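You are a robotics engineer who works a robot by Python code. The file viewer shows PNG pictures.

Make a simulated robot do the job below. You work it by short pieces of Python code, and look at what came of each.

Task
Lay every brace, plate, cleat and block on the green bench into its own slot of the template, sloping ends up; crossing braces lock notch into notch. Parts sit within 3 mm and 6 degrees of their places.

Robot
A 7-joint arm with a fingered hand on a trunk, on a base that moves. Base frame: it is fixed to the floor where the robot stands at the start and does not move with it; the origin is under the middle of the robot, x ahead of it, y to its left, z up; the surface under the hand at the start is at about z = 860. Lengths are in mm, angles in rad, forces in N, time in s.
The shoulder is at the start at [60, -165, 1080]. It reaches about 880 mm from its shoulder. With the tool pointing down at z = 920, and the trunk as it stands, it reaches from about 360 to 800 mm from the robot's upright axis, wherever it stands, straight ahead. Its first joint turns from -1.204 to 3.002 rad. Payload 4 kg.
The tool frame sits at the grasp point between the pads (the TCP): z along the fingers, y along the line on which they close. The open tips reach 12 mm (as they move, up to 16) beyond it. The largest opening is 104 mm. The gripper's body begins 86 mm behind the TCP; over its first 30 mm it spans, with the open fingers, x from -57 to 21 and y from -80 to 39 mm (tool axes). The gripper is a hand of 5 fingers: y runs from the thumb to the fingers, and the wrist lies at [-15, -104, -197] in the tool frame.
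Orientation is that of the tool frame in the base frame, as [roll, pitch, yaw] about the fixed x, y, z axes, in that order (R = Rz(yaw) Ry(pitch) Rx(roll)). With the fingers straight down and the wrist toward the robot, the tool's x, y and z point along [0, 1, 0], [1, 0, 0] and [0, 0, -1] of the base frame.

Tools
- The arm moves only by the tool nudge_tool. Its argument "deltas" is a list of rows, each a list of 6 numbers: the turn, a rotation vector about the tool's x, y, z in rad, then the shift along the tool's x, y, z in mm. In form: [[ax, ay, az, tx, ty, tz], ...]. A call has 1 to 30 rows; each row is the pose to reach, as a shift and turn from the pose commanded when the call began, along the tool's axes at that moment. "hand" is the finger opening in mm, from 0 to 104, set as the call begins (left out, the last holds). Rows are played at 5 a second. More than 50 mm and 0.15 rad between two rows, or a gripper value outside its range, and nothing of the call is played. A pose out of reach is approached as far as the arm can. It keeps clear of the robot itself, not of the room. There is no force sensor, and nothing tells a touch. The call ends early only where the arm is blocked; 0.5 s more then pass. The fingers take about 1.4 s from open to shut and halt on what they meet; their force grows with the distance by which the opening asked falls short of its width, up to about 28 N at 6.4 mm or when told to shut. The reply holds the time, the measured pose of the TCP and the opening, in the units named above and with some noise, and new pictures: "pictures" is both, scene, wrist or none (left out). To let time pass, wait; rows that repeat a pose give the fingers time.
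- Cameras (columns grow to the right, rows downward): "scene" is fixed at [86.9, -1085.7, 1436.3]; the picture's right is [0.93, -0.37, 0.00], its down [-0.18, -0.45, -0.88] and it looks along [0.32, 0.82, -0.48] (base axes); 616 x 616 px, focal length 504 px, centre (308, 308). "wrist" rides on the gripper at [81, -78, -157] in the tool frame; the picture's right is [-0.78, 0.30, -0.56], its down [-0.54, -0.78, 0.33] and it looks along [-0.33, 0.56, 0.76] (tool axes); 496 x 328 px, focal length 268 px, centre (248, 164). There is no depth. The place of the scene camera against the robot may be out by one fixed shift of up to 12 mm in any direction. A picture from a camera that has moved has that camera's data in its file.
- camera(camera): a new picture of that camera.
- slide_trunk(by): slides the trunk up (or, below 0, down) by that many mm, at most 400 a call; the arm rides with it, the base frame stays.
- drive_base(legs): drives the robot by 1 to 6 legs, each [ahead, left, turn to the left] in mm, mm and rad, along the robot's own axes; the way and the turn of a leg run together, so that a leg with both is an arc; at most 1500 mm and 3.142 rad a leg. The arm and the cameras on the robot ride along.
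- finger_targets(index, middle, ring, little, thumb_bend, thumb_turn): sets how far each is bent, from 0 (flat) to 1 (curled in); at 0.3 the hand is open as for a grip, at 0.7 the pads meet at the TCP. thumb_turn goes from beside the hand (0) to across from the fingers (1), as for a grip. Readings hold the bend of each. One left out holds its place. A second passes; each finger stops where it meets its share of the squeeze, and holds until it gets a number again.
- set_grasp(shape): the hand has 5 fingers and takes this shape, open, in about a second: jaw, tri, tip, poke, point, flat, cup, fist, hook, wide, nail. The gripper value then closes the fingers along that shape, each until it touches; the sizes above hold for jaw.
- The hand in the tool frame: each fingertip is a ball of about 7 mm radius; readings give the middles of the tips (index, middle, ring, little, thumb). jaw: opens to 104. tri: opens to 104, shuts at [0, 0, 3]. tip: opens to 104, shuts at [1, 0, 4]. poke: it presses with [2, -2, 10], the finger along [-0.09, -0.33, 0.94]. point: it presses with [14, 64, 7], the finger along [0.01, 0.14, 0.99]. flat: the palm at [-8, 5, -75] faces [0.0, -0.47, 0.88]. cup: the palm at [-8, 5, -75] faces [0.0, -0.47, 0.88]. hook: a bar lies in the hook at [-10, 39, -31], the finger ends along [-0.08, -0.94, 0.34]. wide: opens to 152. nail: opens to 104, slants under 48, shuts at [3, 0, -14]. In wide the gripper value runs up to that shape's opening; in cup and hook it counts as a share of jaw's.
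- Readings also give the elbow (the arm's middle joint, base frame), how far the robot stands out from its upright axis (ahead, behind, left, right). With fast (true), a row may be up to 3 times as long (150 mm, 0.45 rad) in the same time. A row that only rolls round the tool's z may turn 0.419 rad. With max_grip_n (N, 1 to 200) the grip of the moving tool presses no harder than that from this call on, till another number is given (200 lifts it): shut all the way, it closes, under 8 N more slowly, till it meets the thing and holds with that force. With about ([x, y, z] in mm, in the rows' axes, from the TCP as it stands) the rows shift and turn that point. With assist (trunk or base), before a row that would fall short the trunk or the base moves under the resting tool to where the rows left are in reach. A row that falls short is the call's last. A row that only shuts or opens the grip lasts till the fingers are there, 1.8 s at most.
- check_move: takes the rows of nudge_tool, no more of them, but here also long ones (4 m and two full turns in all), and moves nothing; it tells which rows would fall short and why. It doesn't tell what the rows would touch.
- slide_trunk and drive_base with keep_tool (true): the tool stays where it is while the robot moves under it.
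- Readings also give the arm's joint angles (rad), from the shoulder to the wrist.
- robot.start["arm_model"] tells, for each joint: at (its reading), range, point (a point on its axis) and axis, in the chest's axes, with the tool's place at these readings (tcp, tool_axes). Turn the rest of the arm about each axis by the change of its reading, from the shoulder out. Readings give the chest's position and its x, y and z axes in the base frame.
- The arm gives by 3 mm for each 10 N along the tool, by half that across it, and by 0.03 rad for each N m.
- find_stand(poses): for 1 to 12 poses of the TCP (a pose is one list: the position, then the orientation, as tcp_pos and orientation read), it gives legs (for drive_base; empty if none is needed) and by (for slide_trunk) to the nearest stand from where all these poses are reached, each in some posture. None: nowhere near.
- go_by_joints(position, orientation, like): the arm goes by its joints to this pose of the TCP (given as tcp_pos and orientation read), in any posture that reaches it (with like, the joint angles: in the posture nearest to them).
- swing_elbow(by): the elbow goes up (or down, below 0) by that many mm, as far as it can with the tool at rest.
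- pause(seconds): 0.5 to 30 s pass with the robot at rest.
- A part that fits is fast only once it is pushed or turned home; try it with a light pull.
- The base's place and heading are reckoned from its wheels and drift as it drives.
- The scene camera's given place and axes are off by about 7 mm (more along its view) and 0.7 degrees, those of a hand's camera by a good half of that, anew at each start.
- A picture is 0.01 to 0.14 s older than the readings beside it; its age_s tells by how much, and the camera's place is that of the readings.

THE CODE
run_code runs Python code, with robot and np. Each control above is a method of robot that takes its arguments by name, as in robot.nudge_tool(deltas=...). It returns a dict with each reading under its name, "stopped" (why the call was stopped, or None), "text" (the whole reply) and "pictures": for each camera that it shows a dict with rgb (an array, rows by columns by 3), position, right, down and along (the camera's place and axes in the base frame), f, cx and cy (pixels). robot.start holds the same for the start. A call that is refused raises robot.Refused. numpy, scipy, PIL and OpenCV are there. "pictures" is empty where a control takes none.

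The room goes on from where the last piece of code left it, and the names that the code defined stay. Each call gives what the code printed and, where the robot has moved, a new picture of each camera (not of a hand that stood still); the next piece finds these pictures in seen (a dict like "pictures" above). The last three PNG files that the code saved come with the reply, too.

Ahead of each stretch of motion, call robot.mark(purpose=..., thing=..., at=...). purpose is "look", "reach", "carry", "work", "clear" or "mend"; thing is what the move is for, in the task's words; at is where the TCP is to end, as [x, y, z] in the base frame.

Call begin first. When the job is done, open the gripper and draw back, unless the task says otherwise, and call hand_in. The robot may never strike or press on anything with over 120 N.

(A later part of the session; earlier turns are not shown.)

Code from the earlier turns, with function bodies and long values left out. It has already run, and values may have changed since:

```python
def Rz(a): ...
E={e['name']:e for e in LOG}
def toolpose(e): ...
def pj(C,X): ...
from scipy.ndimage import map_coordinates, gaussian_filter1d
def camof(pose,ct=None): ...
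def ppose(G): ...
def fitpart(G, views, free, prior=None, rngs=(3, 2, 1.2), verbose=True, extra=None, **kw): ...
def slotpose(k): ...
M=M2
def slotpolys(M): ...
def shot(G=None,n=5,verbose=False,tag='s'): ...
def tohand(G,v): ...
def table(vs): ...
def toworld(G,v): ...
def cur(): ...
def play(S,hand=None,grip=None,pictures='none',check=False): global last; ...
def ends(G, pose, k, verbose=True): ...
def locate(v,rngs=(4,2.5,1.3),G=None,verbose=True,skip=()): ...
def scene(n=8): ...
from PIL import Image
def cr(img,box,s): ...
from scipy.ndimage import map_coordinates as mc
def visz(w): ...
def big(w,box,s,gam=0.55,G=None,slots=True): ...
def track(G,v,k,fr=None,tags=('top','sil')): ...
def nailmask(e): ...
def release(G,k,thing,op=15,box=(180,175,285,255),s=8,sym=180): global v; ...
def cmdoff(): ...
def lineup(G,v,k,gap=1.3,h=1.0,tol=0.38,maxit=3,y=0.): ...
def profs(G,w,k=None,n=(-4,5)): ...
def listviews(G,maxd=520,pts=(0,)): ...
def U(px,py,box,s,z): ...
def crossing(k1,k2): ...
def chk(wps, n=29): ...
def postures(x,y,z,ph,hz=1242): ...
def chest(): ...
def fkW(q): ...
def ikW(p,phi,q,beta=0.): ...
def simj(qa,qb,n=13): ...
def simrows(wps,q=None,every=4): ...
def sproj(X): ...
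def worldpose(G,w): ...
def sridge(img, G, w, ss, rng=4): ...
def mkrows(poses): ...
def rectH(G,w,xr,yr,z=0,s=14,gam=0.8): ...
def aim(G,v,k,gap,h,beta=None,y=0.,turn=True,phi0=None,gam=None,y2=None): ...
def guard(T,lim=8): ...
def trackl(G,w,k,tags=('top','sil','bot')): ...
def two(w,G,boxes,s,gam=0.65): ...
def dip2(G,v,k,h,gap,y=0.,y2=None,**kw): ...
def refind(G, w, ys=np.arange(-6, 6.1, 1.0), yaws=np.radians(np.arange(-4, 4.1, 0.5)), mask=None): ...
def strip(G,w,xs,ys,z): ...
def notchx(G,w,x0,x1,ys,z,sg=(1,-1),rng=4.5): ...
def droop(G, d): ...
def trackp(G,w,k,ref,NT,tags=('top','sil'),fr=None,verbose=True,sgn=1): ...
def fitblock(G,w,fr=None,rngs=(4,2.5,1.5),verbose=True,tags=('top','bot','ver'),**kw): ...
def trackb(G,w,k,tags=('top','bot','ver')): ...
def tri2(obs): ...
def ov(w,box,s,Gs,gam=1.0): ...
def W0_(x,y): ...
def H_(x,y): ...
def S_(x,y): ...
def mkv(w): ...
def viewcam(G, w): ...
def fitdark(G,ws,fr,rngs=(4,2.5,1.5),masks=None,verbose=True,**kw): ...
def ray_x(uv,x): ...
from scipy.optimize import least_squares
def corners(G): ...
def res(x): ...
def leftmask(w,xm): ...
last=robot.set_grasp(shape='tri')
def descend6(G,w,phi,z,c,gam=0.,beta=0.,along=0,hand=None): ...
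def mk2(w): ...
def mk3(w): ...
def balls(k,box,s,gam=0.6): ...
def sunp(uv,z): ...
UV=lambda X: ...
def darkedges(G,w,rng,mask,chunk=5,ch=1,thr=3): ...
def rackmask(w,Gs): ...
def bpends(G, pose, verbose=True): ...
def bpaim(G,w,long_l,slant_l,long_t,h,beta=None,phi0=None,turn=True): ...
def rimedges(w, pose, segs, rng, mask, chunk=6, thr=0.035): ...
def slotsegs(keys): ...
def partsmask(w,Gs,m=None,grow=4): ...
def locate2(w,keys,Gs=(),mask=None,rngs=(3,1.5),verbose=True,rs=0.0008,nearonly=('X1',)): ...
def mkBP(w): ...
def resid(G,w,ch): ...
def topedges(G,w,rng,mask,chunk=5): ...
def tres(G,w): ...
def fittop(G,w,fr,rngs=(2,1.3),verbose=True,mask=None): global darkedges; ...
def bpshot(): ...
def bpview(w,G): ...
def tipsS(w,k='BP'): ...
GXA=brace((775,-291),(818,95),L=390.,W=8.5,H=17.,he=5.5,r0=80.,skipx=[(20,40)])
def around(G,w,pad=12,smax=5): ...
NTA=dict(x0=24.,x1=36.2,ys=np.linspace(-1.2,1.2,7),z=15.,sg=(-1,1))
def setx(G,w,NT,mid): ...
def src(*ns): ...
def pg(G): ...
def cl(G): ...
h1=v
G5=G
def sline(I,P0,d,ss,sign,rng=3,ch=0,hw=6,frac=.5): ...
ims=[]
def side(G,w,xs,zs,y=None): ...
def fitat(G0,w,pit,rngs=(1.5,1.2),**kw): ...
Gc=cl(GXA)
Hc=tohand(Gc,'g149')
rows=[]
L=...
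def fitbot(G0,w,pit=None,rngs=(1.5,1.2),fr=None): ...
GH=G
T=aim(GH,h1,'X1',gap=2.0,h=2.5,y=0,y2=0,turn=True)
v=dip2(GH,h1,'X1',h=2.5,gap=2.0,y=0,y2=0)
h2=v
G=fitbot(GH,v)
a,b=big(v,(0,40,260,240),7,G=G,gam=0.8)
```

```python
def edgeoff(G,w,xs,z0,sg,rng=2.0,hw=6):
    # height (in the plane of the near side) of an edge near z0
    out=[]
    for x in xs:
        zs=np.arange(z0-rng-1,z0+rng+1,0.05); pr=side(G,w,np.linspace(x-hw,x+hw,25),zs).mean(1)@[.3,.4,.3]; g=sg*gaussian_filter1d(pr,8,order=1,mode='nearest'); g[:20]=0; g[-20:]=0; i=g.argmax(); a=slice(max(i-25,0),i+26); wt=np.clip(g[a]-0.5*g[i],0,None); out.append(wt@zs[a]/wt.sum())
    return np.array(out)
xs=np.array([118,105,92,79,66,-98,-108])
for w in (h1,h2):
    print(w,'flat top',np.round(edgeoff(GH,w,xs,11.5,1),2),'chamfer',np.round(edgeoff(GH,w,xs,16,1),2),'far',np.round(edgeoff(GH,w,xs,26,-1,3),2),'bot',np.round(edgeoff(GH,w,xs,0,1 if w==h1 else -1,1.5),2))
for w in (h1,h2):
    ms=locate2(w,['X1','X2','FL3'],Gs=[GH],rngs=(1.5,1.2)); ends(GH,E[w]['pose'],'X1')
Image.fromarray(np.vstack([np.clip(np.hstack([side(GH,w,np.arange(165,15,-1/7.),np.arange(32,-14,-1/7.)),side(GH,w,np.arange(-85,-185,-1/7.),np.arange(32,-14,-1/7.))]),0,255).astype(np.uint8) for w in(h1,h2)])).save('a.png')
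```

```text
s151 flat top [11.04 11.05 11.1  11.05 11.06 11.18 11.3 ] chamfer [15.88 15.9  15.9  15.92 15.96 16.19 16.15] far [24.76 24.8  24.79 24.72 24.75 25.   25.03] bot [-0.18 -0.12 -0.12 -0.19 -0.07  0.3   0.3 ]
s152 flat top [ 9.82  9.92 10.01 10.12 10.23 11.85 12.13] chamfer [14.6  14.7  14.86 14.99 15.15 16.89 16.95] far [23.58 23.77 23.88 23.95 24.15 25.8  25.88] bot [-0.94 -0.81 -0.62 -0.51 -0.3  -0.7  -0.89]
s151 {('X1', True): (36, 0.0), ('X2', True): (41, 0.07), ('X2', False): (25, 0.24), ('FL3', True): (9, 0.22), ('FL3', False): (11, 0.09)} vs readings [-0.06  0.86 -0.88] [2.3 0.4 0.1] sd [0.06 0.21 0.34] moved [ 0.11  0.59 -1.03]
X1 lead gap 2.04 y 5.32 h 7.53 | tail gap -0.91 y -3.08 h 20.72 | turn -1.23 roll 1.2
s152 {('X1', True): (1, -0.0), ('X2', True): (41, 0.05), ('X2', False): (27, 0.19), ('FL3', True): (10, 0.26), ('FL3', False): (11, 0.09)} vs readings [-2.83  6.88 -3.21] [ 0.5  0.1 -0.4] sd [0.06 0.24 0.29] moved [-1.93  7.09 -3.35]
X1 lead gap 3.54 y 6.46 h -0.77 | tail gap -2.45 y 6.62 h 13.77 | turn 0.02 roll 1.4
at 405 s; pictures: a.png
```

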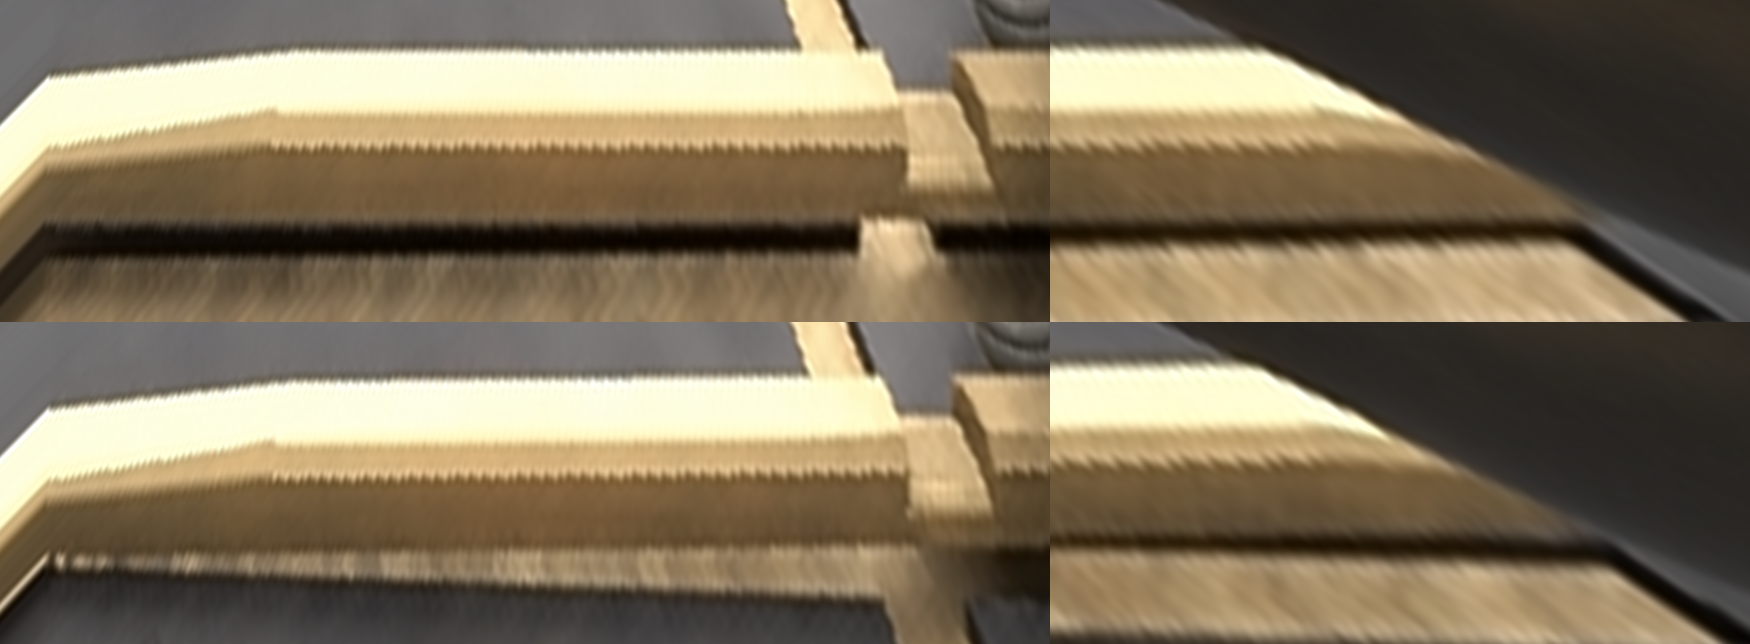

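```python
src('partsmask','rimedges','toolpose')
for w in (h1,h2):
    E[w]['pose']=toolpose(E[w]); locate(w,G=GH); ends(GH,E[w]['pose'],'X1')
```

```text
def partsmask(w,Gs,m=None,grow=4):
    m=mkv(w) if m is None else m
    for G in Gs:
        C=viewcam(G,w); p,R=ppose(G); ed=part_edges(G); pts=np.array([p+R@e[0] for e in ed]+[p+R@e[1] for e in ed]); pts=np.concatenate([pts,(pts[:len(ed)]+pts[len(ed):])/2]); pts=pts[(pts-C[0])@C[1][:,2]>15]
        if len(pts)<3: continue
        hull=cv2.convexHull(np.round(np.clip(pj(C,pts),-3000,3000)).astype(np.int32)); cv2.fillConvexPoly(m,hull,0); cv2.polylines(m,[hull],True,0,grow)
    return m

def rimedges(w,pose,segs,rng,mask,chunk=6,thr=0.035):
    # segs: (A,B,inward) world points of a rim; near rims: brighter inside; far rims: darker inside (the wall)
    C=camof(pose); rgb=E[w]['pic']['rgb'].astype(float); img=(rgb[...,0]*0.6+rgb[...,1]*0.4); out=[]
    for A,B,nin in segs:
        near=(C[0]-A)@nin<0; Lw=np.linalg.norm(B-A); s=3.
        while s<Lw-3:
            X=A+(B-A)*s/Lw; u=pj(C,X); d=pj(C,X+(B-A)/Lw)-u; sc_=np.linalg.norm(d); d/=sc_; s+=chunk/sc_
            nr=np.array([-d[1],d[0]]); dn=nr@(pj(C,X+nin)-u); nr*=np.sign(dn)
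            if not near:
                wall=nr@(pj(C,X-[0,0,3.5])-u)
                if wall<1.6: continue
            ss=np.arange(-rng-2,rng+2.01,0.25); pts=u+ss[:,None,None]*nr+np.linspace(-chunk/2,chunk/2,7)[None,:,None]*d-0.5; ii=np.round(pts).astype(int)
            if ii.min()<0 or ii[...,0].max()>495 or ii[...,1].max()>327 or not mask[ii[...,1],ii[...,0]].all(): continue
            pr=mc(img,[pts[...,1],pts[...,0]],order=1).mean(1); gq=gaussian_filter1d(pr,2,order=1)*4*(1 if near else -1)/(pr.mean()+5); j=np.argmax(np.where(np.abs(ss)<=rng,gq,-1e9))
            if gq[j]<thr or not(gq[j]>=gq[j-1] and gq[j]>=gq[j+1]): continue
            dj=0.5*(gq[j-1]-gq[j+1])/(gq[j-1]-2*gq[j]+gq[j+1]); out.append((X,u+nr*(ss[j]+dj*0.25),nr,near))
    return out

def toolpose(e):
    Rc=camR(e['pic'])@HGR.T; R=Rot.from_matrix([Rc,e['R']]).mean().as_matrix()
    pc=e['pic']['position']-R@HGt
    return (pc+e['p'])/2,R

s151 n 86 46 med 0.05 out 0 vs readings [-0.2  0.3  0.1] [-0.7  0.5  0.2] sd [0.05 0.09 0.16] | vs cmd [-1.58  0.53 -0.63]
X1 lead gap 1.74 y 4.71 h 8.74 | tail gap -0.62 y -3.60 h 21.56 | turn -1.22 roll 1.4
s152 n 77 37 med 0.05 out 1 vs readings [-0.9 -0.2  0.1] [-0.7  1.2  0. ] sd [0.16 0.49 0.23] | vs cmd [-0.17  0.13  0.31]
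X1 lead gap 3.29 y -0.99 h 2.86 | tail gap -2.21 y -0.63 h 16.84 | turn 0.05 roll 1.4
at 405 s; pictures: none, as the robot has not moved
```

```python
def rimpred(G,w,k,xs):
    # where the slot's near rim shows in the plane of the brace's near side
    Gw=toworld(G,w) if G.get('hand') else G; C=camof(E[w]['pose']); p,R=ppose(Gw); sg=np.sign(R[:,0]@E[w]['pose'][1][:,0]); ns=-np.sign(R[:,1]@E[w]['pose'][1][:,1])
    c,ang=slotpose(k); a=Rz(np.radians(ang))[:,0]; b=np.array([a[1],-a[0],0]); b*=np.sign(b@E[w]['pose'][1][:,1]); P=slotpolys(M)[k]; Ws=np.linalg.norm(P[2]-P[1]); A=c-b*Ws/2
    n=np.cross(a,A-C[0]); return np.array([-(n@(p+R@[sg*x,ns*G['W']/2,0]-A))/(n@R[:,2]) for x in xs])
def tierim(G,w,k,xs,verbose=True):
    for it in range(2):
        pr=rimpred(G,w,k,xs); me=np.array([edgeoff(G,w,[x],z,1,1.5,5)[0] for x,z in zip(xs,pr)]); d=me-pr
        if verbose: print(w,'rim pred',np.round(pr,1),'meas-pred',np.round(d,2))
        if it: break
        p0,R0=E[w]['pose']; b=R0[:,1]*[1,1,0]; b/=np.linalg.norm(b)
        def f(x): E[w]['pose']=(p0+b*x[0],Rz(x[1])@R0); return np.r_[(rimpred(G,w,k,xs)-me)/0.2,x[0]/1.,x[1]/0.0015]
        s=least_squares(f,[0,0],loss='soft_l1',x_scale=[1,.002],diff_step=None); f(s.x)
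        if verbose: print('  moved across %.2f, turned %.2f mrad'%(s.x[0],s.x[1]*1e3))
def follow(G0,w,pit,ref=11.07,xs=np.array([118,105,92,79,66,-98,-108]),add=np.array([0,0,0,0,0,.11,.2])):
    G=cl(G0); G['yaw']+=-0.45*(np.radians(pit)-G['pit']); G['pit']=np.radians(pit)
    for it in range(3):
        d=edgeoff(G,w,xs,ref,1,2.5)-ref-add; q=np.polyfit(xs,d,1,w=np.where(xs>0,1,.6)); G['y']+=q[1]*0.55; G['yaw']+=-q[0]*0.55
    print('   y %.2f yaw %.2f pit %.2f res'%(G['y'],np.degrees(G['yaw']),pit),np.round(edgeoff(G,w,xs,ref,1,2.5)-ref-add,2)); return G
tierim(GH,h1,'X1',[130,110,90,70,-115,-135,-150]); ends(GH,E[h1]['pose'],'X1')
tierim(GH,h2,'X1',[95,80,65,50,-115,-135,-155]); ends(GH,E[h2]['pose'],'X1')
sc=scene(16); I=sc['rgb']; s3=np.array([-180,-160,-140,60,80,100,120,140,160,180.]); dl=np.polyval([1.25/360,-0.95],s3)
for pit in (-0.5,0,0.5):
    G=follow(GH,h2,pit); ends(G,E[h2]['pose'],'X1'); p,R=worldpose(G,h2); top=lambda s:p+R@[s,0,min(G['H'],G['he']+(G['H']-G['he'])*(G['L']/2-abs(s))/G['r0'])]
    print('   scene',np.round(sline(I,top,None,s3,1,rng=3.5,ch=2)-dl,1))
```

```text
s151 rim pred [-17.6 -17.4 -17.2 -17.  -15.2 -15.  -14.8] meas-pred [-0.05 -0.11 -0.08 -0.18 -0.5  -0.53 -0.54]
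  moved across 0.15, turned 0.90 mrad
s151 rim pred [-17.6 -17.5 -17.3 -17.1 -15.7 -15.5 -15.4] meas-pred [ 0.01 -0.01  0.04 -0.02 -0.03 -0.03 -0.01]
X1 lead gap 1.74 y 4.68 h 8.74 | tail gap -0.62 y -3.27 h 21.56 | turn -1.17 roll 1.4
s152 rim pred [ -5.3  -5.8  -6.4  -6.9 -12.8 -13.5 -14.3] meas-pred [ 0.13  0.07  0.07  0.04 -0.26 -0.16 -0.31]
  moved across 0.02, turned 0.81 mrad
s152 rim pred [ -5.2  -5.7  -6.3  -6.9 -13.  -13.8 -14.5] meas-pred [ 0.03 -0.01  0.01  0.   -0.05  0.07 -0.05]
X1 lead gap 3.29 y -1.13 h 2.86 | tail gap -2.21 y -0.46 h 16.84 | turn 0.10 roll 1.4
   y -1.49 yaw -1.93 pit -0.50 res [-0.03  0.02  0.01  0.01 -0.   -0.   -0.01]
X1 lead gap 3.30 y -2.35 h 2.75 | tail gap -2.21 y 0.52 h 16.93 | turn 0.42 roll 1.4
   scene [0.3 0.9 3.7 1.6 2.4 2.1 2.3 2.1 1.8 1.4]
   y -1.50 yaw -2.17 pit 0.00 res [-0.04  0.01  0.01  0.01  0.   -0.05  0.03]
X1 lead gap 3.36 y -1.39 h 1.13 | tail gap -2.15 y -0.45 h 18.55 | turn 0.14 roll 1.4
   scene [-0.9 -0.1  2.8  2.   2.9  2.6  2.9  2.9  2.6  2.3]
   y -1.50 yaw -2.41 pit 0.50 res [-0.04  0.01  0.01  0.02  0.01  0.01 -0.03]
X1 lead gap 3.44 y -0.42 h -0.49 | tail gap -2.07 y -1.43 h 20.17 | turn -0.15 roll 1.4
   scene [-2.1 -1.   1.8  2.3  3.4  3.2  3.6  3.6  3.5  3.3]
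at 405 s; pictures: none, as the robot has not moved
```

```python
def knee(G,w,sgn,z0,xr,slope=0.125):
    xs=sgn*np.arange(*xr); zs=[]
    for x in xs:
        zs.append(edgeoff(G,w,[x],z0-slope*max(abs(x)-126,0),1,1.6,1.5)[0])
    zs=np.array(zs); ax=np.abs(xs); f=lambda q: q[0]-slope*np.clip(ax-q[1],0,None)-zs
    s=least_squares(f,[z0,125.],loss='soft_l1',f_scale=.1); return s.x,ax,zs
import matplotlib; matplotlib.use('Agg')
out={}
for nm,G,w in (('bench',GXA,'h147'),('h1',follow(GH,h1,-0.5),h1),('h2',follow(GH,h2,-0.5),h2)):
    z1=edgeoff(G,w,[-108],11.3,1,2)[0]; z2=edgeoff(G,w,[-108],16.5,1,2.5)[0]; z3=edgeoff(G,w,[108],11.3,1,2)[0]; z4=edgeoff(G,w,[108],16.5,1,2.5)[0]
    r1=knee(G,w,-1,z1,(100,147,1.)); r2=knee(G,w,-1,z2,(100,139,1.)); r3=knee(G,w,1,z3,(100,152,1.)); r4=knee(G,w,1,z4,(100,150,1.))
    print(nm,'tail',np.round(r1[0],2),np.round(r2[0],2),'lead',np.round(r3[0],2),np.round(r4[0],2),'notch',np.round(notchx(G,w,**NTA),2))
    print(np.round(r1[2][::3],2)); print(np.round(r2[2][::3],2)); print(np.round(r3[2][::3],2))
```

```text
Traceback (most recent call last):
  File "code295", line 7, in <module>
    import matplotlib; matplotlib.use('Agg')
    ^^^^^^^^^^^^^^^^^
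ModuleNotFoundError: No module named 'matplotlib'
at 405 s; pictures: none, as the robot has not moved
```

```python
for nm,G,w in (('bench',GXA,'h147'),('h1',follow(GH,h1,-0.5),h1),('h2',follow(GH,h2,-0.5),h2)):
    z1=edgeoff(G,w,[-108],11.3,1,2)[0]; z2=edgeoff(G,w,[-108],16.5,1,2.5)[0]; z3=edgeoff(G,w,[108],11.3,1,2)[0]; z4=edgeoff(G,w,[108],16.5,1,2.5)[0]
    r1=knee(G,w,-1,z1,(100,147,1.)); r2=knee(G,w,-1,z2,(100,139,1.)); r3=knee(G,w,1,z3,(100,152,1.)); r4=knee(G,w,1,z4,(100,150,1.))
    print(nm,'tail',np.round(r1[0],2),np.round(r2[0],2),'lead',np.round(r3[0],2),np.round(r4[0],2),'notch',np.round(notchx(G,w,**NTA),2))
    print(np.round(r1[2][::3],2)); print(np.round(r2[2][::3],2)); print(np.round(r3[2][::3],2))
```

```text
y -1.37 yaw -2.25 pit -0.50 res [-0.02 -0.01  0.04 -0.01  0.   -0.02  0.01]
   y -1.49 yaw -1.93 pit -0.50 res [-0.03  0.02  0.01  0.01 -0.   -0.   -0.01]
bench tail [ 11.15 129.45] [ 17.98 121.95] lead [ 10.88 126.63] [ 17.45 121.9 ] notch [24.1 36.1]
[11.41 11.31 11.46 10.9  11.24 11.47 10.78 11.36 11.19 11.05 10.88 10.51 10.41  9.9   9.61  9.35]
[17.3  18.21 18.08 17.91 17.93 17.62 18.11 18.17 18.4  17.73 16.92 16.54 15.86]
[10.82 10.78 11.   10.9  10.84 11.07 10.73 10.81 10.9  10.8  10.43 10.08  9.63  9.27  8.96  8.57  8.33  8.01]
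Traceback (most recent call last):
  File "code296", line 3, in <module>
    r1=knee(G,w,-1,z1,(100,147,1.)); r2=knee(G,w,-1,z2,(100,139,1.)); r3=knee(G,w,1,z3,(100,152,1.)); r4=knee(G,w,1,z4,(100,150,1.))
                                        ~~~~^^^^^^^^^^^^^^^^^^^^^^^^
  File "code295", line 6, in knee
    s=least_squares(f,[z0,125.],loss='soft_l1',f_scale=.1); return s.x,ax,zs
ValueError: Residuals are not finite in the initial point.
at 405 s; pictures: none, as the robot has not moved
```

```python
GH=follow(GH,h2,-0.8); ends(GH,E[h2]['pose'],'X1')
T=aim(GH,h2,'X1',gap=2.2,h=-2.2,y=0,y2=0,turn=True); print(np.round(T-cur(),2))
v=dip2(GH,h2,'X1',h=-2.2,gap=2.2,y=0,y2=0); h3=v
ends(GH,E[v]['pose'],'X1')
G=follow(GH,v,-0.8); ends(G,E[v]['pose'],'X1')
def sideimg(G,w,name='a.png'):
    zs=np.arange(32,-14,-1/7.); A=np.clip(np.hstack([side(G,w,np.arange(165,15,-1/7.),zs),side(G,w,np.arange(-85,-185,-1/7.),zs)]),0,255); A=(255*(A/255)**0.7).astype(np.uint8); B=A.copy()
    xs_=np.r_[np.arange(165,15,-1/7.),np.arange(-85,-185,-1/7.)]; rp=rimpred(G,w,KS,xs_)
    for j in range(0,len(xs_),6):
        B[int(32*7),j]=(0,0,255); i=int((32-rp[j])*7)
        if 0<=i<len(zs): B[i,j:j+2]=(255,0,0)
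    Image.fromarray(np.vstack([A,B])).save(name)
KS='X1'; sideimg(G,v)
```

```text
y -1.50 yaw -1.79 pit -0.80 res [-0.03  0.01  0.01  0.02 -0.    0.02 -0.03]
X1 lead gap 3.27 y -2.92 h 3.73 | tail gap -2.24 y 1.08 h 15.95 | turn 0.59 roll 1.4
[-1.28  0.58 -5.93 -0.59  0.    0.  ]
s153 n 82 32 med 0.05 out 0 vs readings [ 0.5  0.4 -0.6] [-0. -0. -1.] sd [0.17 0.53 0.23] | vs cmd [-1.36 -0.01  0.38]
 s152 t 404.5 off[-0.18  0.15  0.31 -1.69  4.03  0.58] [1.3, 0.686, -1.611, 1.602, 1.934, -0.841, -1.014]
 s153 t 405.7 off[-1.36 -0.01  0.38 -1.51  5.33  1.25] dcmd[ -1.28   0.58  -5.93 -10.26] dact[-2.47  0.42 -5.86 -9.59] [1.29, 0.686, -1.616, 1.607, 1.92, -0.824, -1.002]
X1 lead gap 1.00 y 0.08 h -1.91 | tail gap 0.00 y 0.33 h 9.86 | turn 0.04 roll 1.4
   y -1.55 yaw -1.71 pit -0.80 res [-0.02 -0.    0.01  0.02 -0.    0.11 -0.11]
X1 lead gap 1.00 y -0.25 h -1.93 | tail gap 0.00 y 0.55 h 9.88 | turn 0.12 roll 1.4
at 406 s; pictures: scene, wrist, a.png
```

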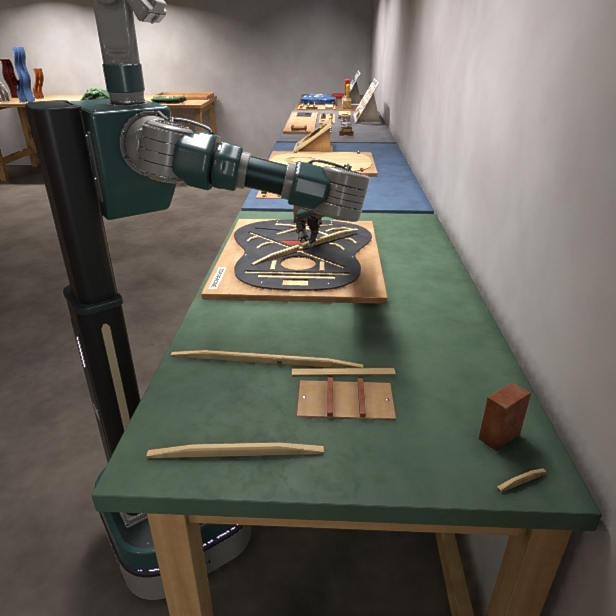

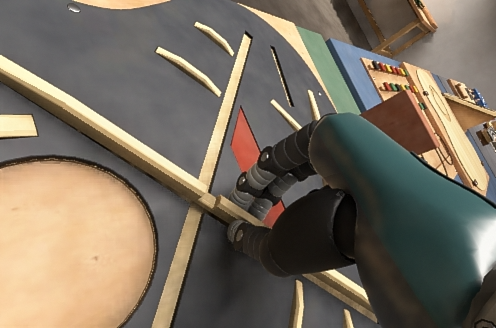

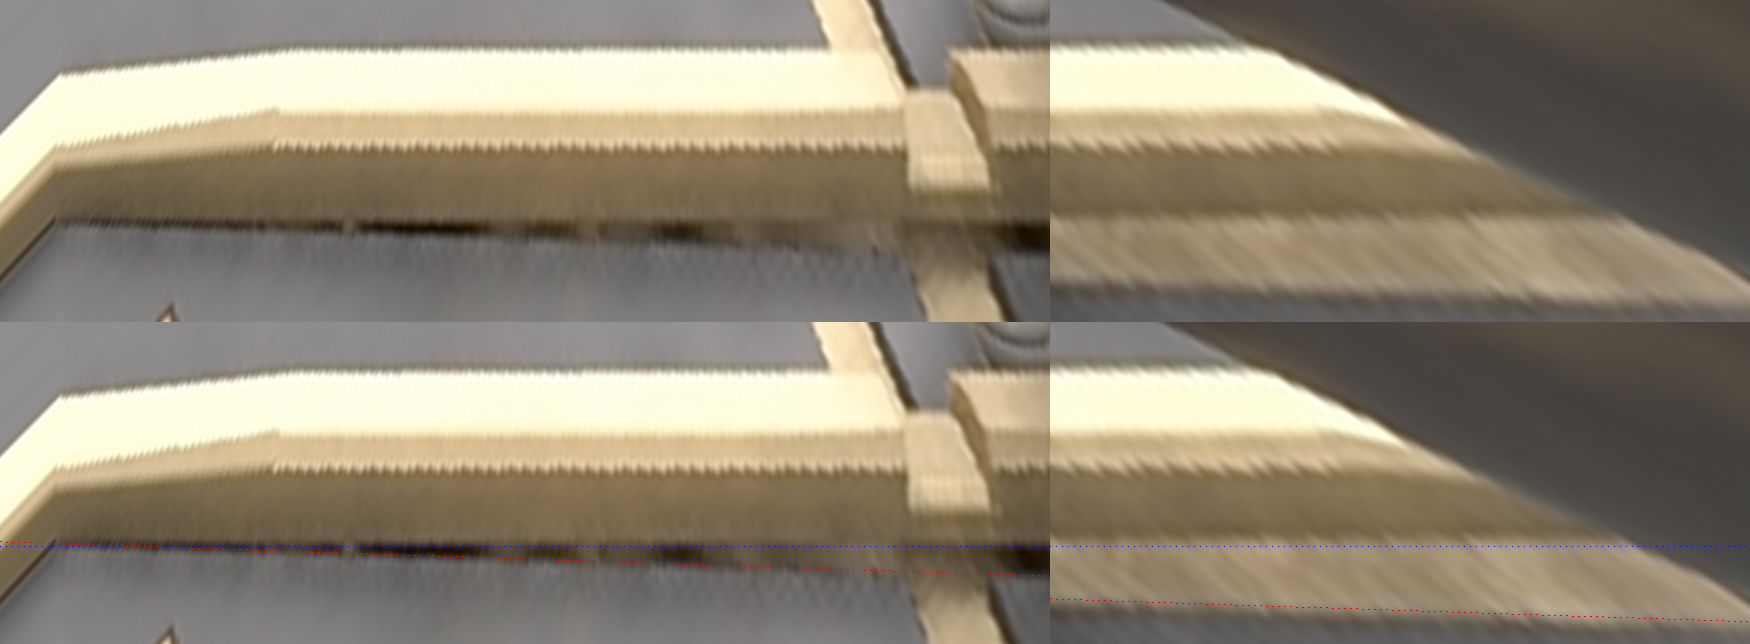

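```python
GH=G; tierim(GH,h3,'X1',[-105,-120,-135,-155]+[105],verbose=True); ends(GH,E[h3]['pose'],'X1')
T=aim(GH,h3,'X1',gap=0.7,h=-4.0,y=0,y2=0,turn=True,beta=2.55); print(np.round(T-cur(),2)); 
v=dip2(GH,h3,'X1',h=-4.0,gap=0.7,y=0,y2=0,beta=2.55); h4=v
ends(GH,E[v]['pose'],'X1')
G=follow(GH,v,-0.8); ends(G,E[v]['pose'],'X1'); sideimg(G,v); print(last['opening'])
```

```text
s153 rim pred [-8.2 -8.7 -9.2 -9.9 -1.4] meas-pred [-0.47 -0.53 -0.54 -0.48  1.34]
  moved across -0.26, turned 4.14 mrad
s153 rim pred [ -8.5  -9.1  -9.7 -10.5  -0.1] meas-pred [-0.16 -0.11 -0.01  0.19  0.58]
X1 lead gap 1.01 y -1.31 h -1.93 | tail gap -0.01 y 1.10 h 9.88 | turn 0.35 roll 1.4
[-0.19  0.06 -3.59 -0.35 -0.45  0.  ]
s154 n 83 21 med 0.04 out 1 vs readings [ 0.1  0.7 -0.1] [-1.9 -0.3 -0.6] sd [0.21 0.61 0.3 ] | vs cmd [-1.24  1.59  0.57]
 s153 t 405.7 off[-1.28 -0.26  0.38 -1.52  5.33  5.39] [1.29, 0.686, -1.616, 1.607, 1.92, -0.824, -1.002]
 s154 t 406.7 off[-1.24  1.59  0.57  1.34 -1.44 -2.35] dcmd[-0.19  0.06 -3.59 -6.19] dact[ -0.16   1.91  -3.40 -13.94] [1.283, 0.684, -1.616, 1.604, 1.916, -0.815, -0.998]
X1 lead gap 1.41 y 3.28 h -5.22 | tail gap -0.40 y 0.25 h 6.37 | turn -0.44 roll 1.4
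   y -1.56 yaw -1.29 pit -0.80 res [-0.04 -0.    0.03 -0.01  0.02  0.02 -0.04]
X1 lead gap 1.40 y 1.85 h -5.35 | tail gap -0.40 y 1.66 h 6.50 | turn -0.03 roll 1.4
4.2
at 407 s; pictures: scene, wrist, a.png
```

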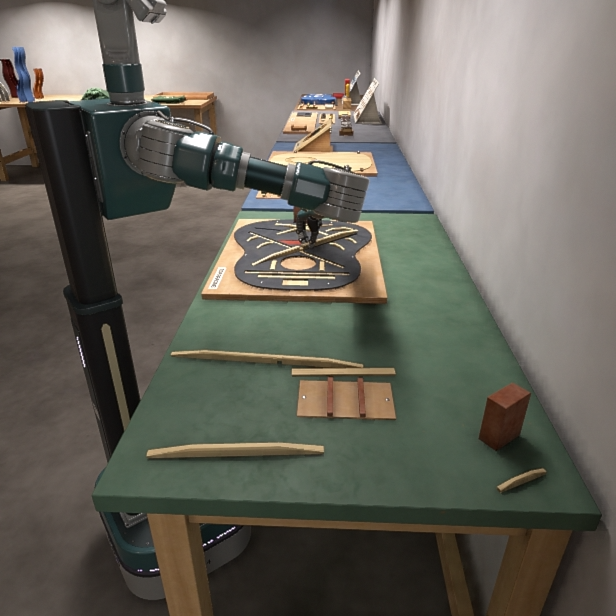

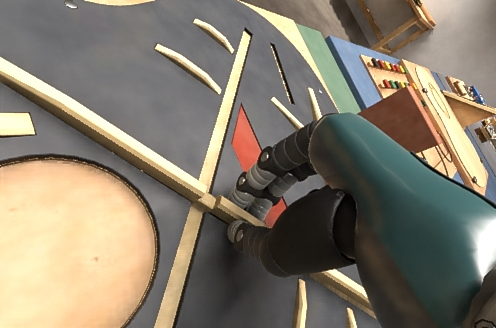

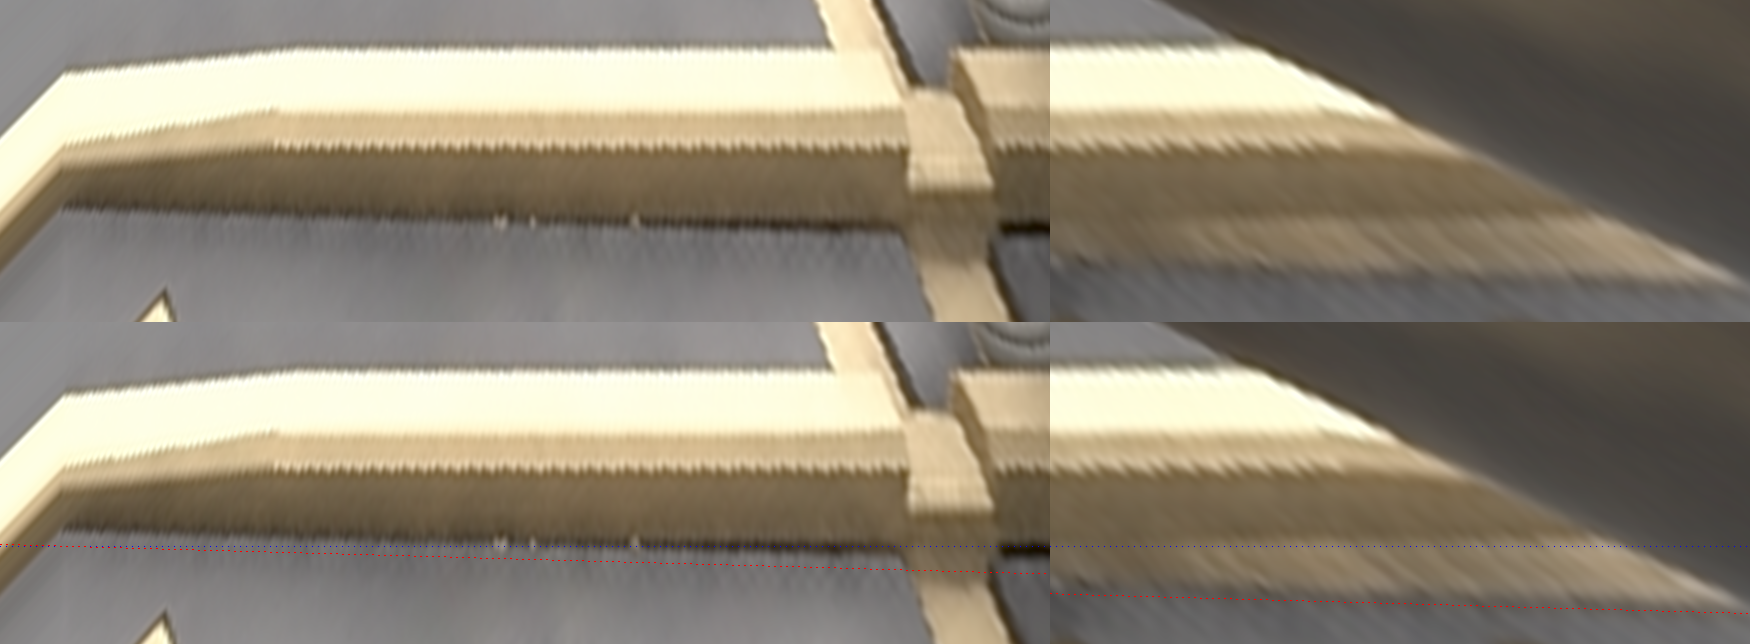

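```python
def tierim2(G,w,k,xs,sgs,guess,verbose=True,rng=1.5):
    me=np.array([edgeoff(G,w,[x],z,s,rng,5)[0] for x,z,s in zip(xs,guess,sgs)]); pr=rimpred(G,w,k,xs); print('rim meas',np.round(me,2),'meas-pred',np.round(me-pr,2))
    p0,R0=E[w]['pose']; b=R0[:,1]*[1,1,0]; b/=np.linalg.norm(b)
    def f(x): E[w]['pose']=(p0+b*x[0],Rz(x[1])@R0); return np.r_[(rimpred(G,w,k,xs)-me)/0.2,x[0]/1.,x[1]/0.002]
    s=least_squares(f,[0,0],loss='soft_l1',x_scale=[1,.002]); r=f(s.x); print('  moved across %.2f, turned %.2f mrad'%(s.x[0],s.x[1]*1e3),np.round(r[:-2]*.2,2)); return me
xs=np.array([148,130,110,80,55,-120,-140,-160]); gs=np.polyval([0.031,-2.6],xs)
me=tierim2(G,h4,'X1',xs,[-1]*5+[1]*3,gs); GH=G; ends(GH,E[h4]['pose'],'X1'); table([h3,h4])
# the grip has yielded 0.4 deg to the slot's wall: aim with the unloaded yaw
G0=cl(GH); G0['yaw']=np.radians(-1.65); ends(G0,E[h4]['pose'],'X1')
T=aim(G0,h4,'X1',gap=0.3,h=-4.2,y=0,y2=0,turn=True,beta=1.75); print(np.round(T-cur(),2),T)
```

```text
rim meas [ 1.85  1.25  0.57 -0.33 -0.93 -5.88 -6.34 -7.  ] meas-pred [2.11 2.02 1.9  1.85 1.95 1.94 2.05 1.95]
  moved across -1.09, turned 0.01 mrad [-0.14 -0.05  0.07  0.12  0.02  0.02 -0.08  0.01]
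X1 lead gap 1.43 y 0.77 h -5.35 | tail gap -0.43 y 0.58 h 6.50 | turn -0.03 roll 1.4
 s153 t 405.7 off[-1.28 -0.26  0.38 -1.52  5.33  5.39] [1.29, 0.686, -1.616, 1.607, 1.92, -0.824, -1.002]
 s154 t 406.7 off[-0.90  0.56  0.57  1.34 -1.44 -2.34] dcmd[-0.19  0.06 -3.59 -6.19] dact[  0.18   0.88  -3.40 -13.93] [1.283, 0.684, -1.616, 1.604, 1.916, -0.815, -0.998]
X1 lead gap 1.43 y 1.98 h -5.24 | tail gap -0.43 y -0.63 h 6.39 | turn -0.38 roll 1.4
[-0.65 -0.9  -1.67  0.38 -0.8   0.  ] [589.79985685 192.16584006 897.24337284 108.70026743   1.75        -5.        ]
at 407 s; pictures: none, as the robot has not moved
```

```python
T0=cur(); A=T0+(T-T0)*np.array([1,1,.1,1,.1,1]); B=T0+(T-T0)*np.array([1,1,.55,1,.55,1])
play([A,B,T,T]); v=shot(GH); h5=v; table([h4,h5])
G=follow(GH,v,-0.4); xs=np.array([148,130,110,80,55,-125,-145,-165]); gs=np.polyval([0.016,-0.3],xs); sideimg(G,v); ends(G,E[v]['pose'],'X1'); print(last['opening'])
```

```text
s155 n 85 29 med 0.05 out 0 vs readings [-0.4  0.7 -0.3] [-0.4  0.5 -1.7] sd [0.18 0.56 0.24] | vs cmd [-1.08  0.29  2.14]
 s154 t 406.7 off[-0.90  0.56  0.57  1.34 -1.44 -2.34] [1.283, 0.684, -1.616, 1.604, 1.916, -0.815, -0.998]
 s155 t 407.6 off[-1.08  0.29  2.14  3.03 -3.39 -2.30] dcmd[-0.65 -0.90 -1.67  6.68] dact[-0.83 -1.17 -0.10  6.74] [1.288, 0.677, -1.63, 1.59, 1.939, -0.819, -1.016]
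   y -1.46 yaw -1.65 pit -0.40 res [-0.02  0.01 -0.01  0.02 -0.   -0.01  0.  ]
X1 lead gap 0.12 y 0.03 h -4.44 | tail gap 0.83 y -0.23 h 5.38 | turn -0.04 roll 1.3
4.2
at 408 s; pictures: scene, wrist, a.png
```

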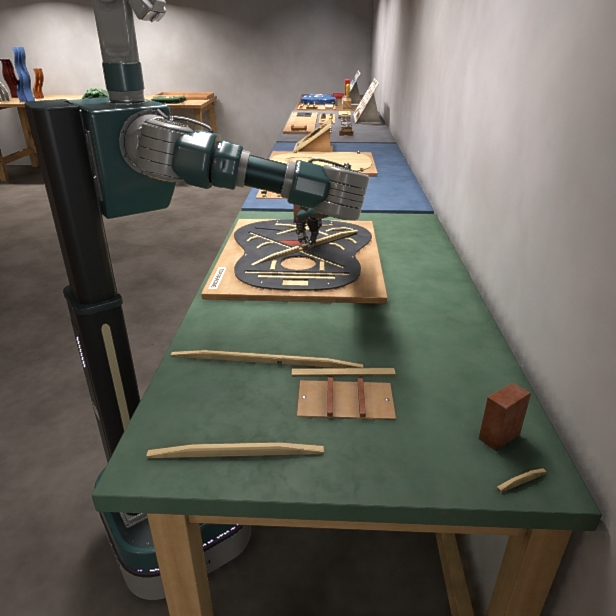

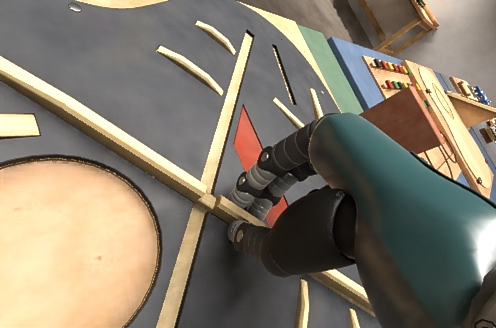

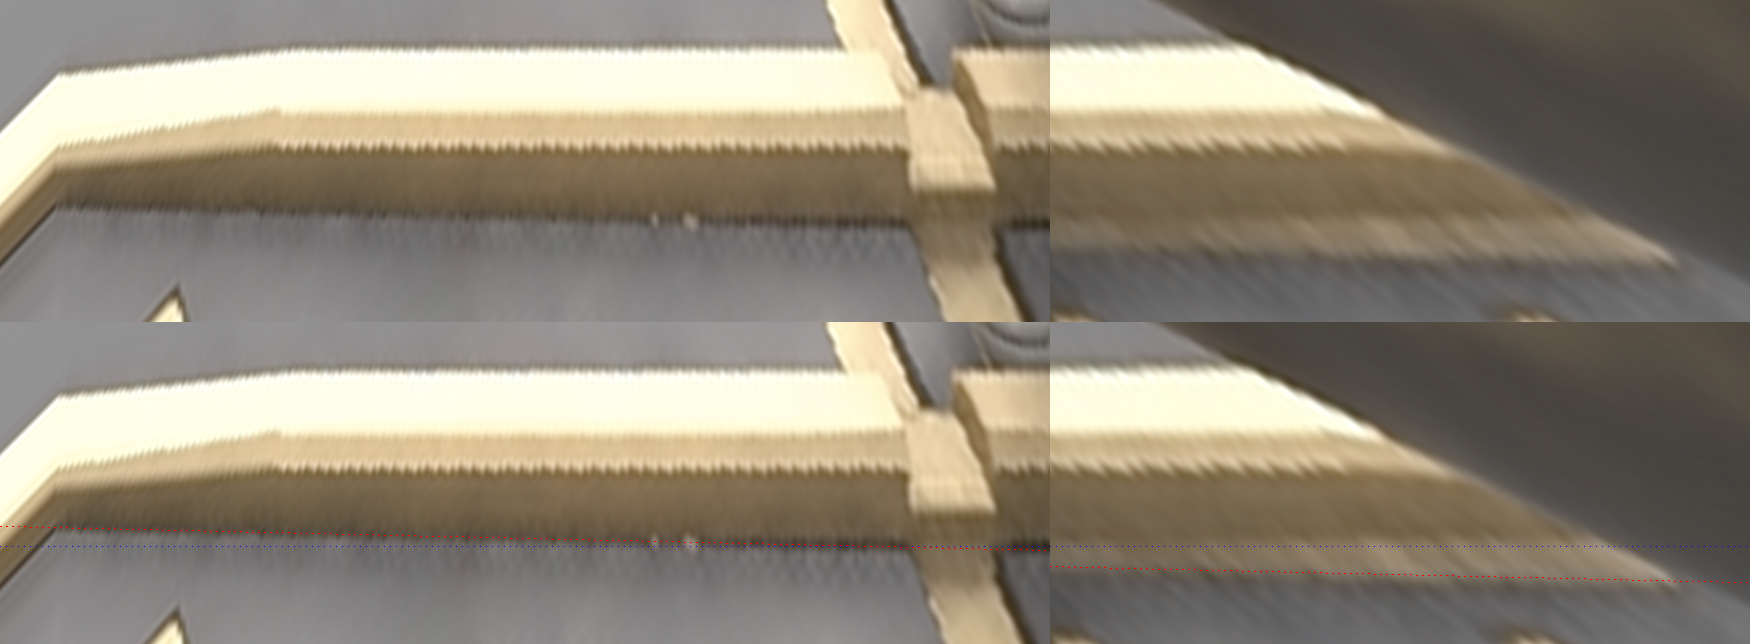

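```python
GH=G; me=tierim2(GH,h5,'X1',xs,[-1]*5+[1]*3,np.polyval([0.024,-1.3],xs)); ends(GH,E[h5]['pose'],'X1')
T=aim(GH,h5,'X1',gap=0.3,h=-2.9,y=0,y2=0,turn=True,beta=0.15); T[2]+=0.4; print(np.round(T-cur(),2),T); guard(T)
T0=cur(); A=T0+(T-T0)*np.array([1,1,.3,1,.3,1]); B=T0+(T-T0)*np.array([1,1,.7,1,.7,1])
play([A,B,T,T]); v=shot(GH); h6=v; table([h5,h6])
G=follow(GH,v,-0.4); sideimg(G,v); ends(G,E[v]['pose'],'X1'); print(last['opening'])
```

```text
rim meas [ 1.92  1.47  0.87  0.16 -0.41 -4.13 -4.53 -4.93] meas-pred [-0.49 -0.53 -0.67 -0.69 -0.69 -0.25 -0.2  -0.13]
  moved across 0.25, turned -0.85 mrad [-0.17 -0.1   0.07  0.13  0.17  0.   -0.02 -0.06]
X1 lead gap 0.11 y 0.44 h -4.44 | tail gap 0.84 y -0.14 h 5.38 | turn -0.09 roll 1.3
[ 0.63  0.04 -3.49  0.08 -1.6   0.  ] [590.42689536 192.20996435 893.74925225 108.78275132   0.15        -5.        ]
s156 n 85 35 med 0.06 out 1 vs readings [ 0.3 -0.   0.3] [-0.5 -0.   0.4] sd [0.16 0.5  0.23] | vs cmd [-0.71  0.38  5.31]
 s155 t 407.6 off[-1.16  0.53  2.14  3.03 -3.39 -3.15] [1.288, 0.677, -1.63, 1.59, 1.939, -0.819, -1.016]
 s156 t 408.5 off[-0.71  0.38  5.31  1.49 -2.94 -4.29] dcmd[ 0.63  0.04 -3.49  1.44] dact[ 1.07 -0.10 -0.33  0.33] [1.285, 0.663, -1.621, 1.559, 1.963, -0.85, -1.025]
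   y -1.19 yaw -2.14 pit -0.40 res [-0.04  0.01  0.    0.02  0.03 -0.   -0.03]
X1 lead gap 0.67 y 1.85 h 1.01 | tail gap 0.17 y -1.87 h -0.69 | turn -0.55 roll 1.5
3.9
at 409 s; pictures: scene, wrist, a.png
```

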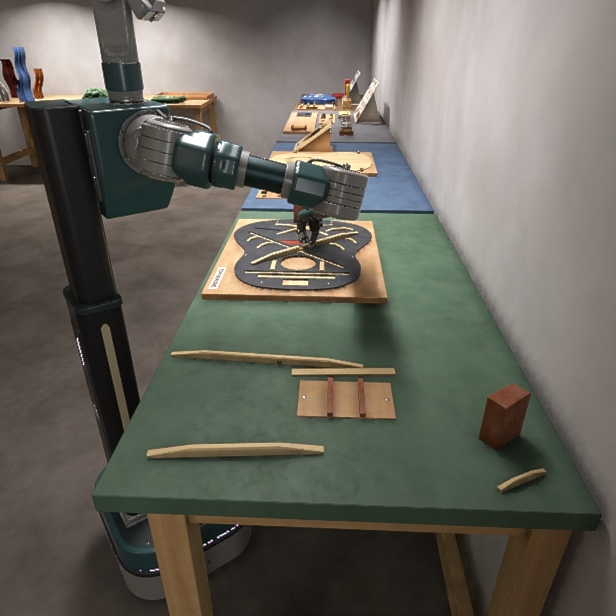

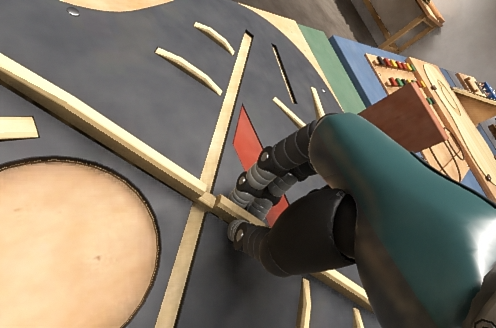

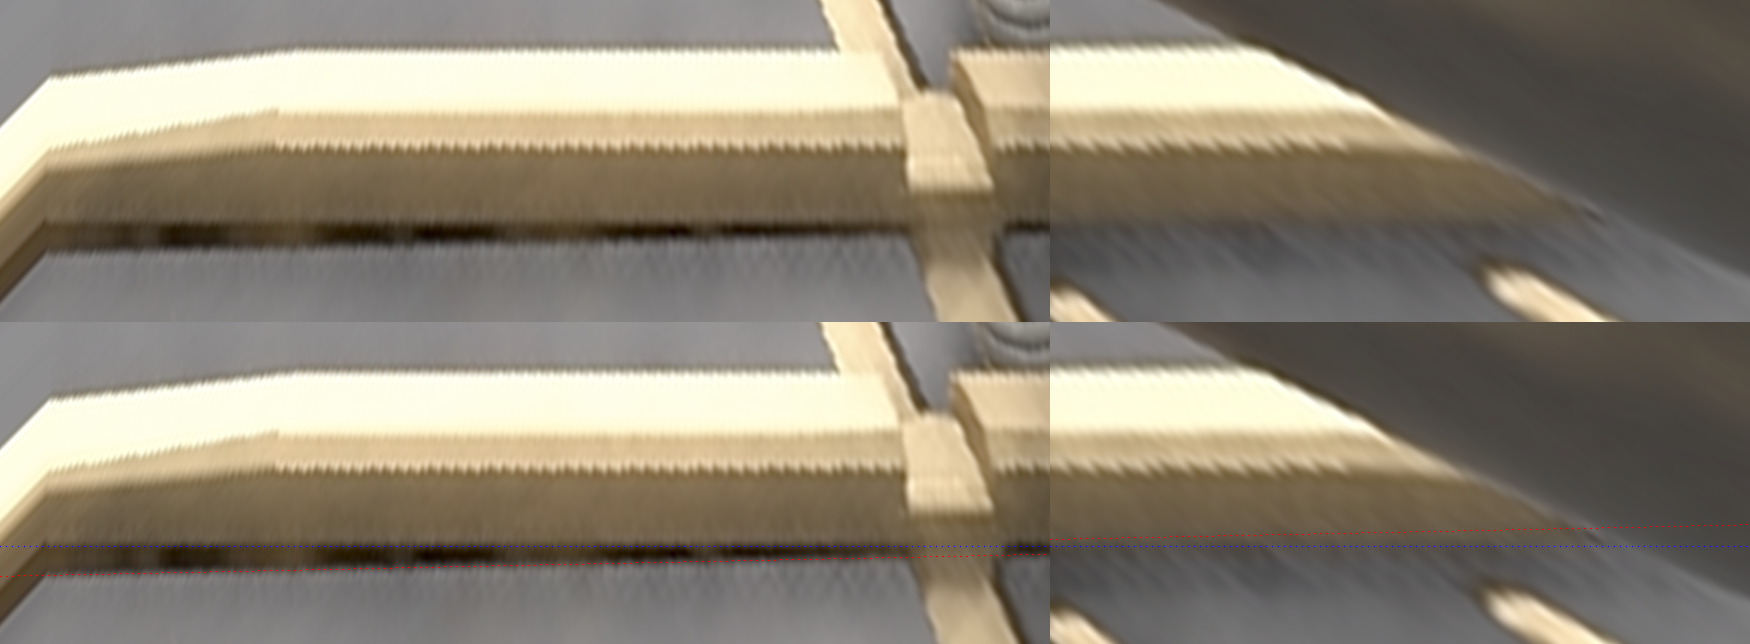

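```python
for w in ('g149',h1,h2,h3,h4,h5,h6):
    r=E[w]['r']; print(w,np.round(E[w]['pose'][0][2],2),r['tcp_pos'],r['opening'],[r['fingertips'][i] for i in(0,1,4)],{k:r[k] for k in r if 'bend' in k or 'finger' in k and k!='fingertips'})
ims=[(255*(cr(E[w]['pic']['rgb'],(200,165,290,265),5)/255.)**0.5).astype(np.uint8) for w in (h3,h4,h5,h6)]
Image.fromarray(np.hstack(ims)).save('a.png')
sc=scene(12); I=np.clip(sc['rgb'],0,255); Image.fromarray((255*(cr(I.astype(np.uint8),(285,215,335,255),22)/255.)**0.55).astype(np.uint8)).save('b.png')
```

```text
g149 873.25 [803.6, -98.1, 872.5] 3.7 [[9.0, 9.5, 4.4], [-8.0, 8.9, 3.8], [0.2, -10.1, 3.1]] {'bend': [0.68, 0.69, 1.0, 1.0, 0.68, 1.0]}
s151 914.05 [589.7, 192.1, 914.3] 4.0 [[9.0, 9.5, 4.4], [-9.3, 7.0, 4.0], [1.2, -11.1, 3.4]] {'bend': [0.68, 0.69, 1.0, 1.0, 0.68, 1.0]}
s152 908.74 [592.9, 192.0, 909.2] 4.2 [[9.0, 9.5, 4.4], [-9.3, 7.0, 4.0], [-0.3, -11.0, 2.5]] {'bend': [0.69, 0.69, 1.0, 1.0, 0.68, 1.0]}
s153 902.88 [588.7, 191.7, 903.2] 4.2 [[9.0, 9.5, 4.4], [-9.3, 7.0, 4.0], [-0.3, -11.0, 2.5]] {'bend': [0.69, 0.69, 1.0, 1.0, 0.68, 1.0]}
s154 899.49 [589.4, 193.2, 899.5] 4.2 [[9.0, 9.5, 4.4], [-9.3, 7.0, 4.0], [-0.3, -11.0, 2.5]] {'bend': [0.69, 0.69, 1.0, 1.0, 0.68, 1.0]}
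s155 899.38 [588.7, 190.9, 899.4] 4.2 [[9.0, 9.5, 4.4], [-9.3, 7.0, 4.0], [-0.3, -11.0, 2.5]] {'bend': [0.69, 0.69, 1.0, 1.0, 0.68, 1.0]}
s156 899.05 [589.0, 192.2, 899.5] 3.9 [[9.0, 9.5, 4.4], [-9.3, 7.0, 4.0], [-0.1, -9.3, 2.9]] {'bend': [0.68, 0.69, 1.0, 1.0, 0.68, 1.0]}
at 409 s; pictures: a.png, b.png
```

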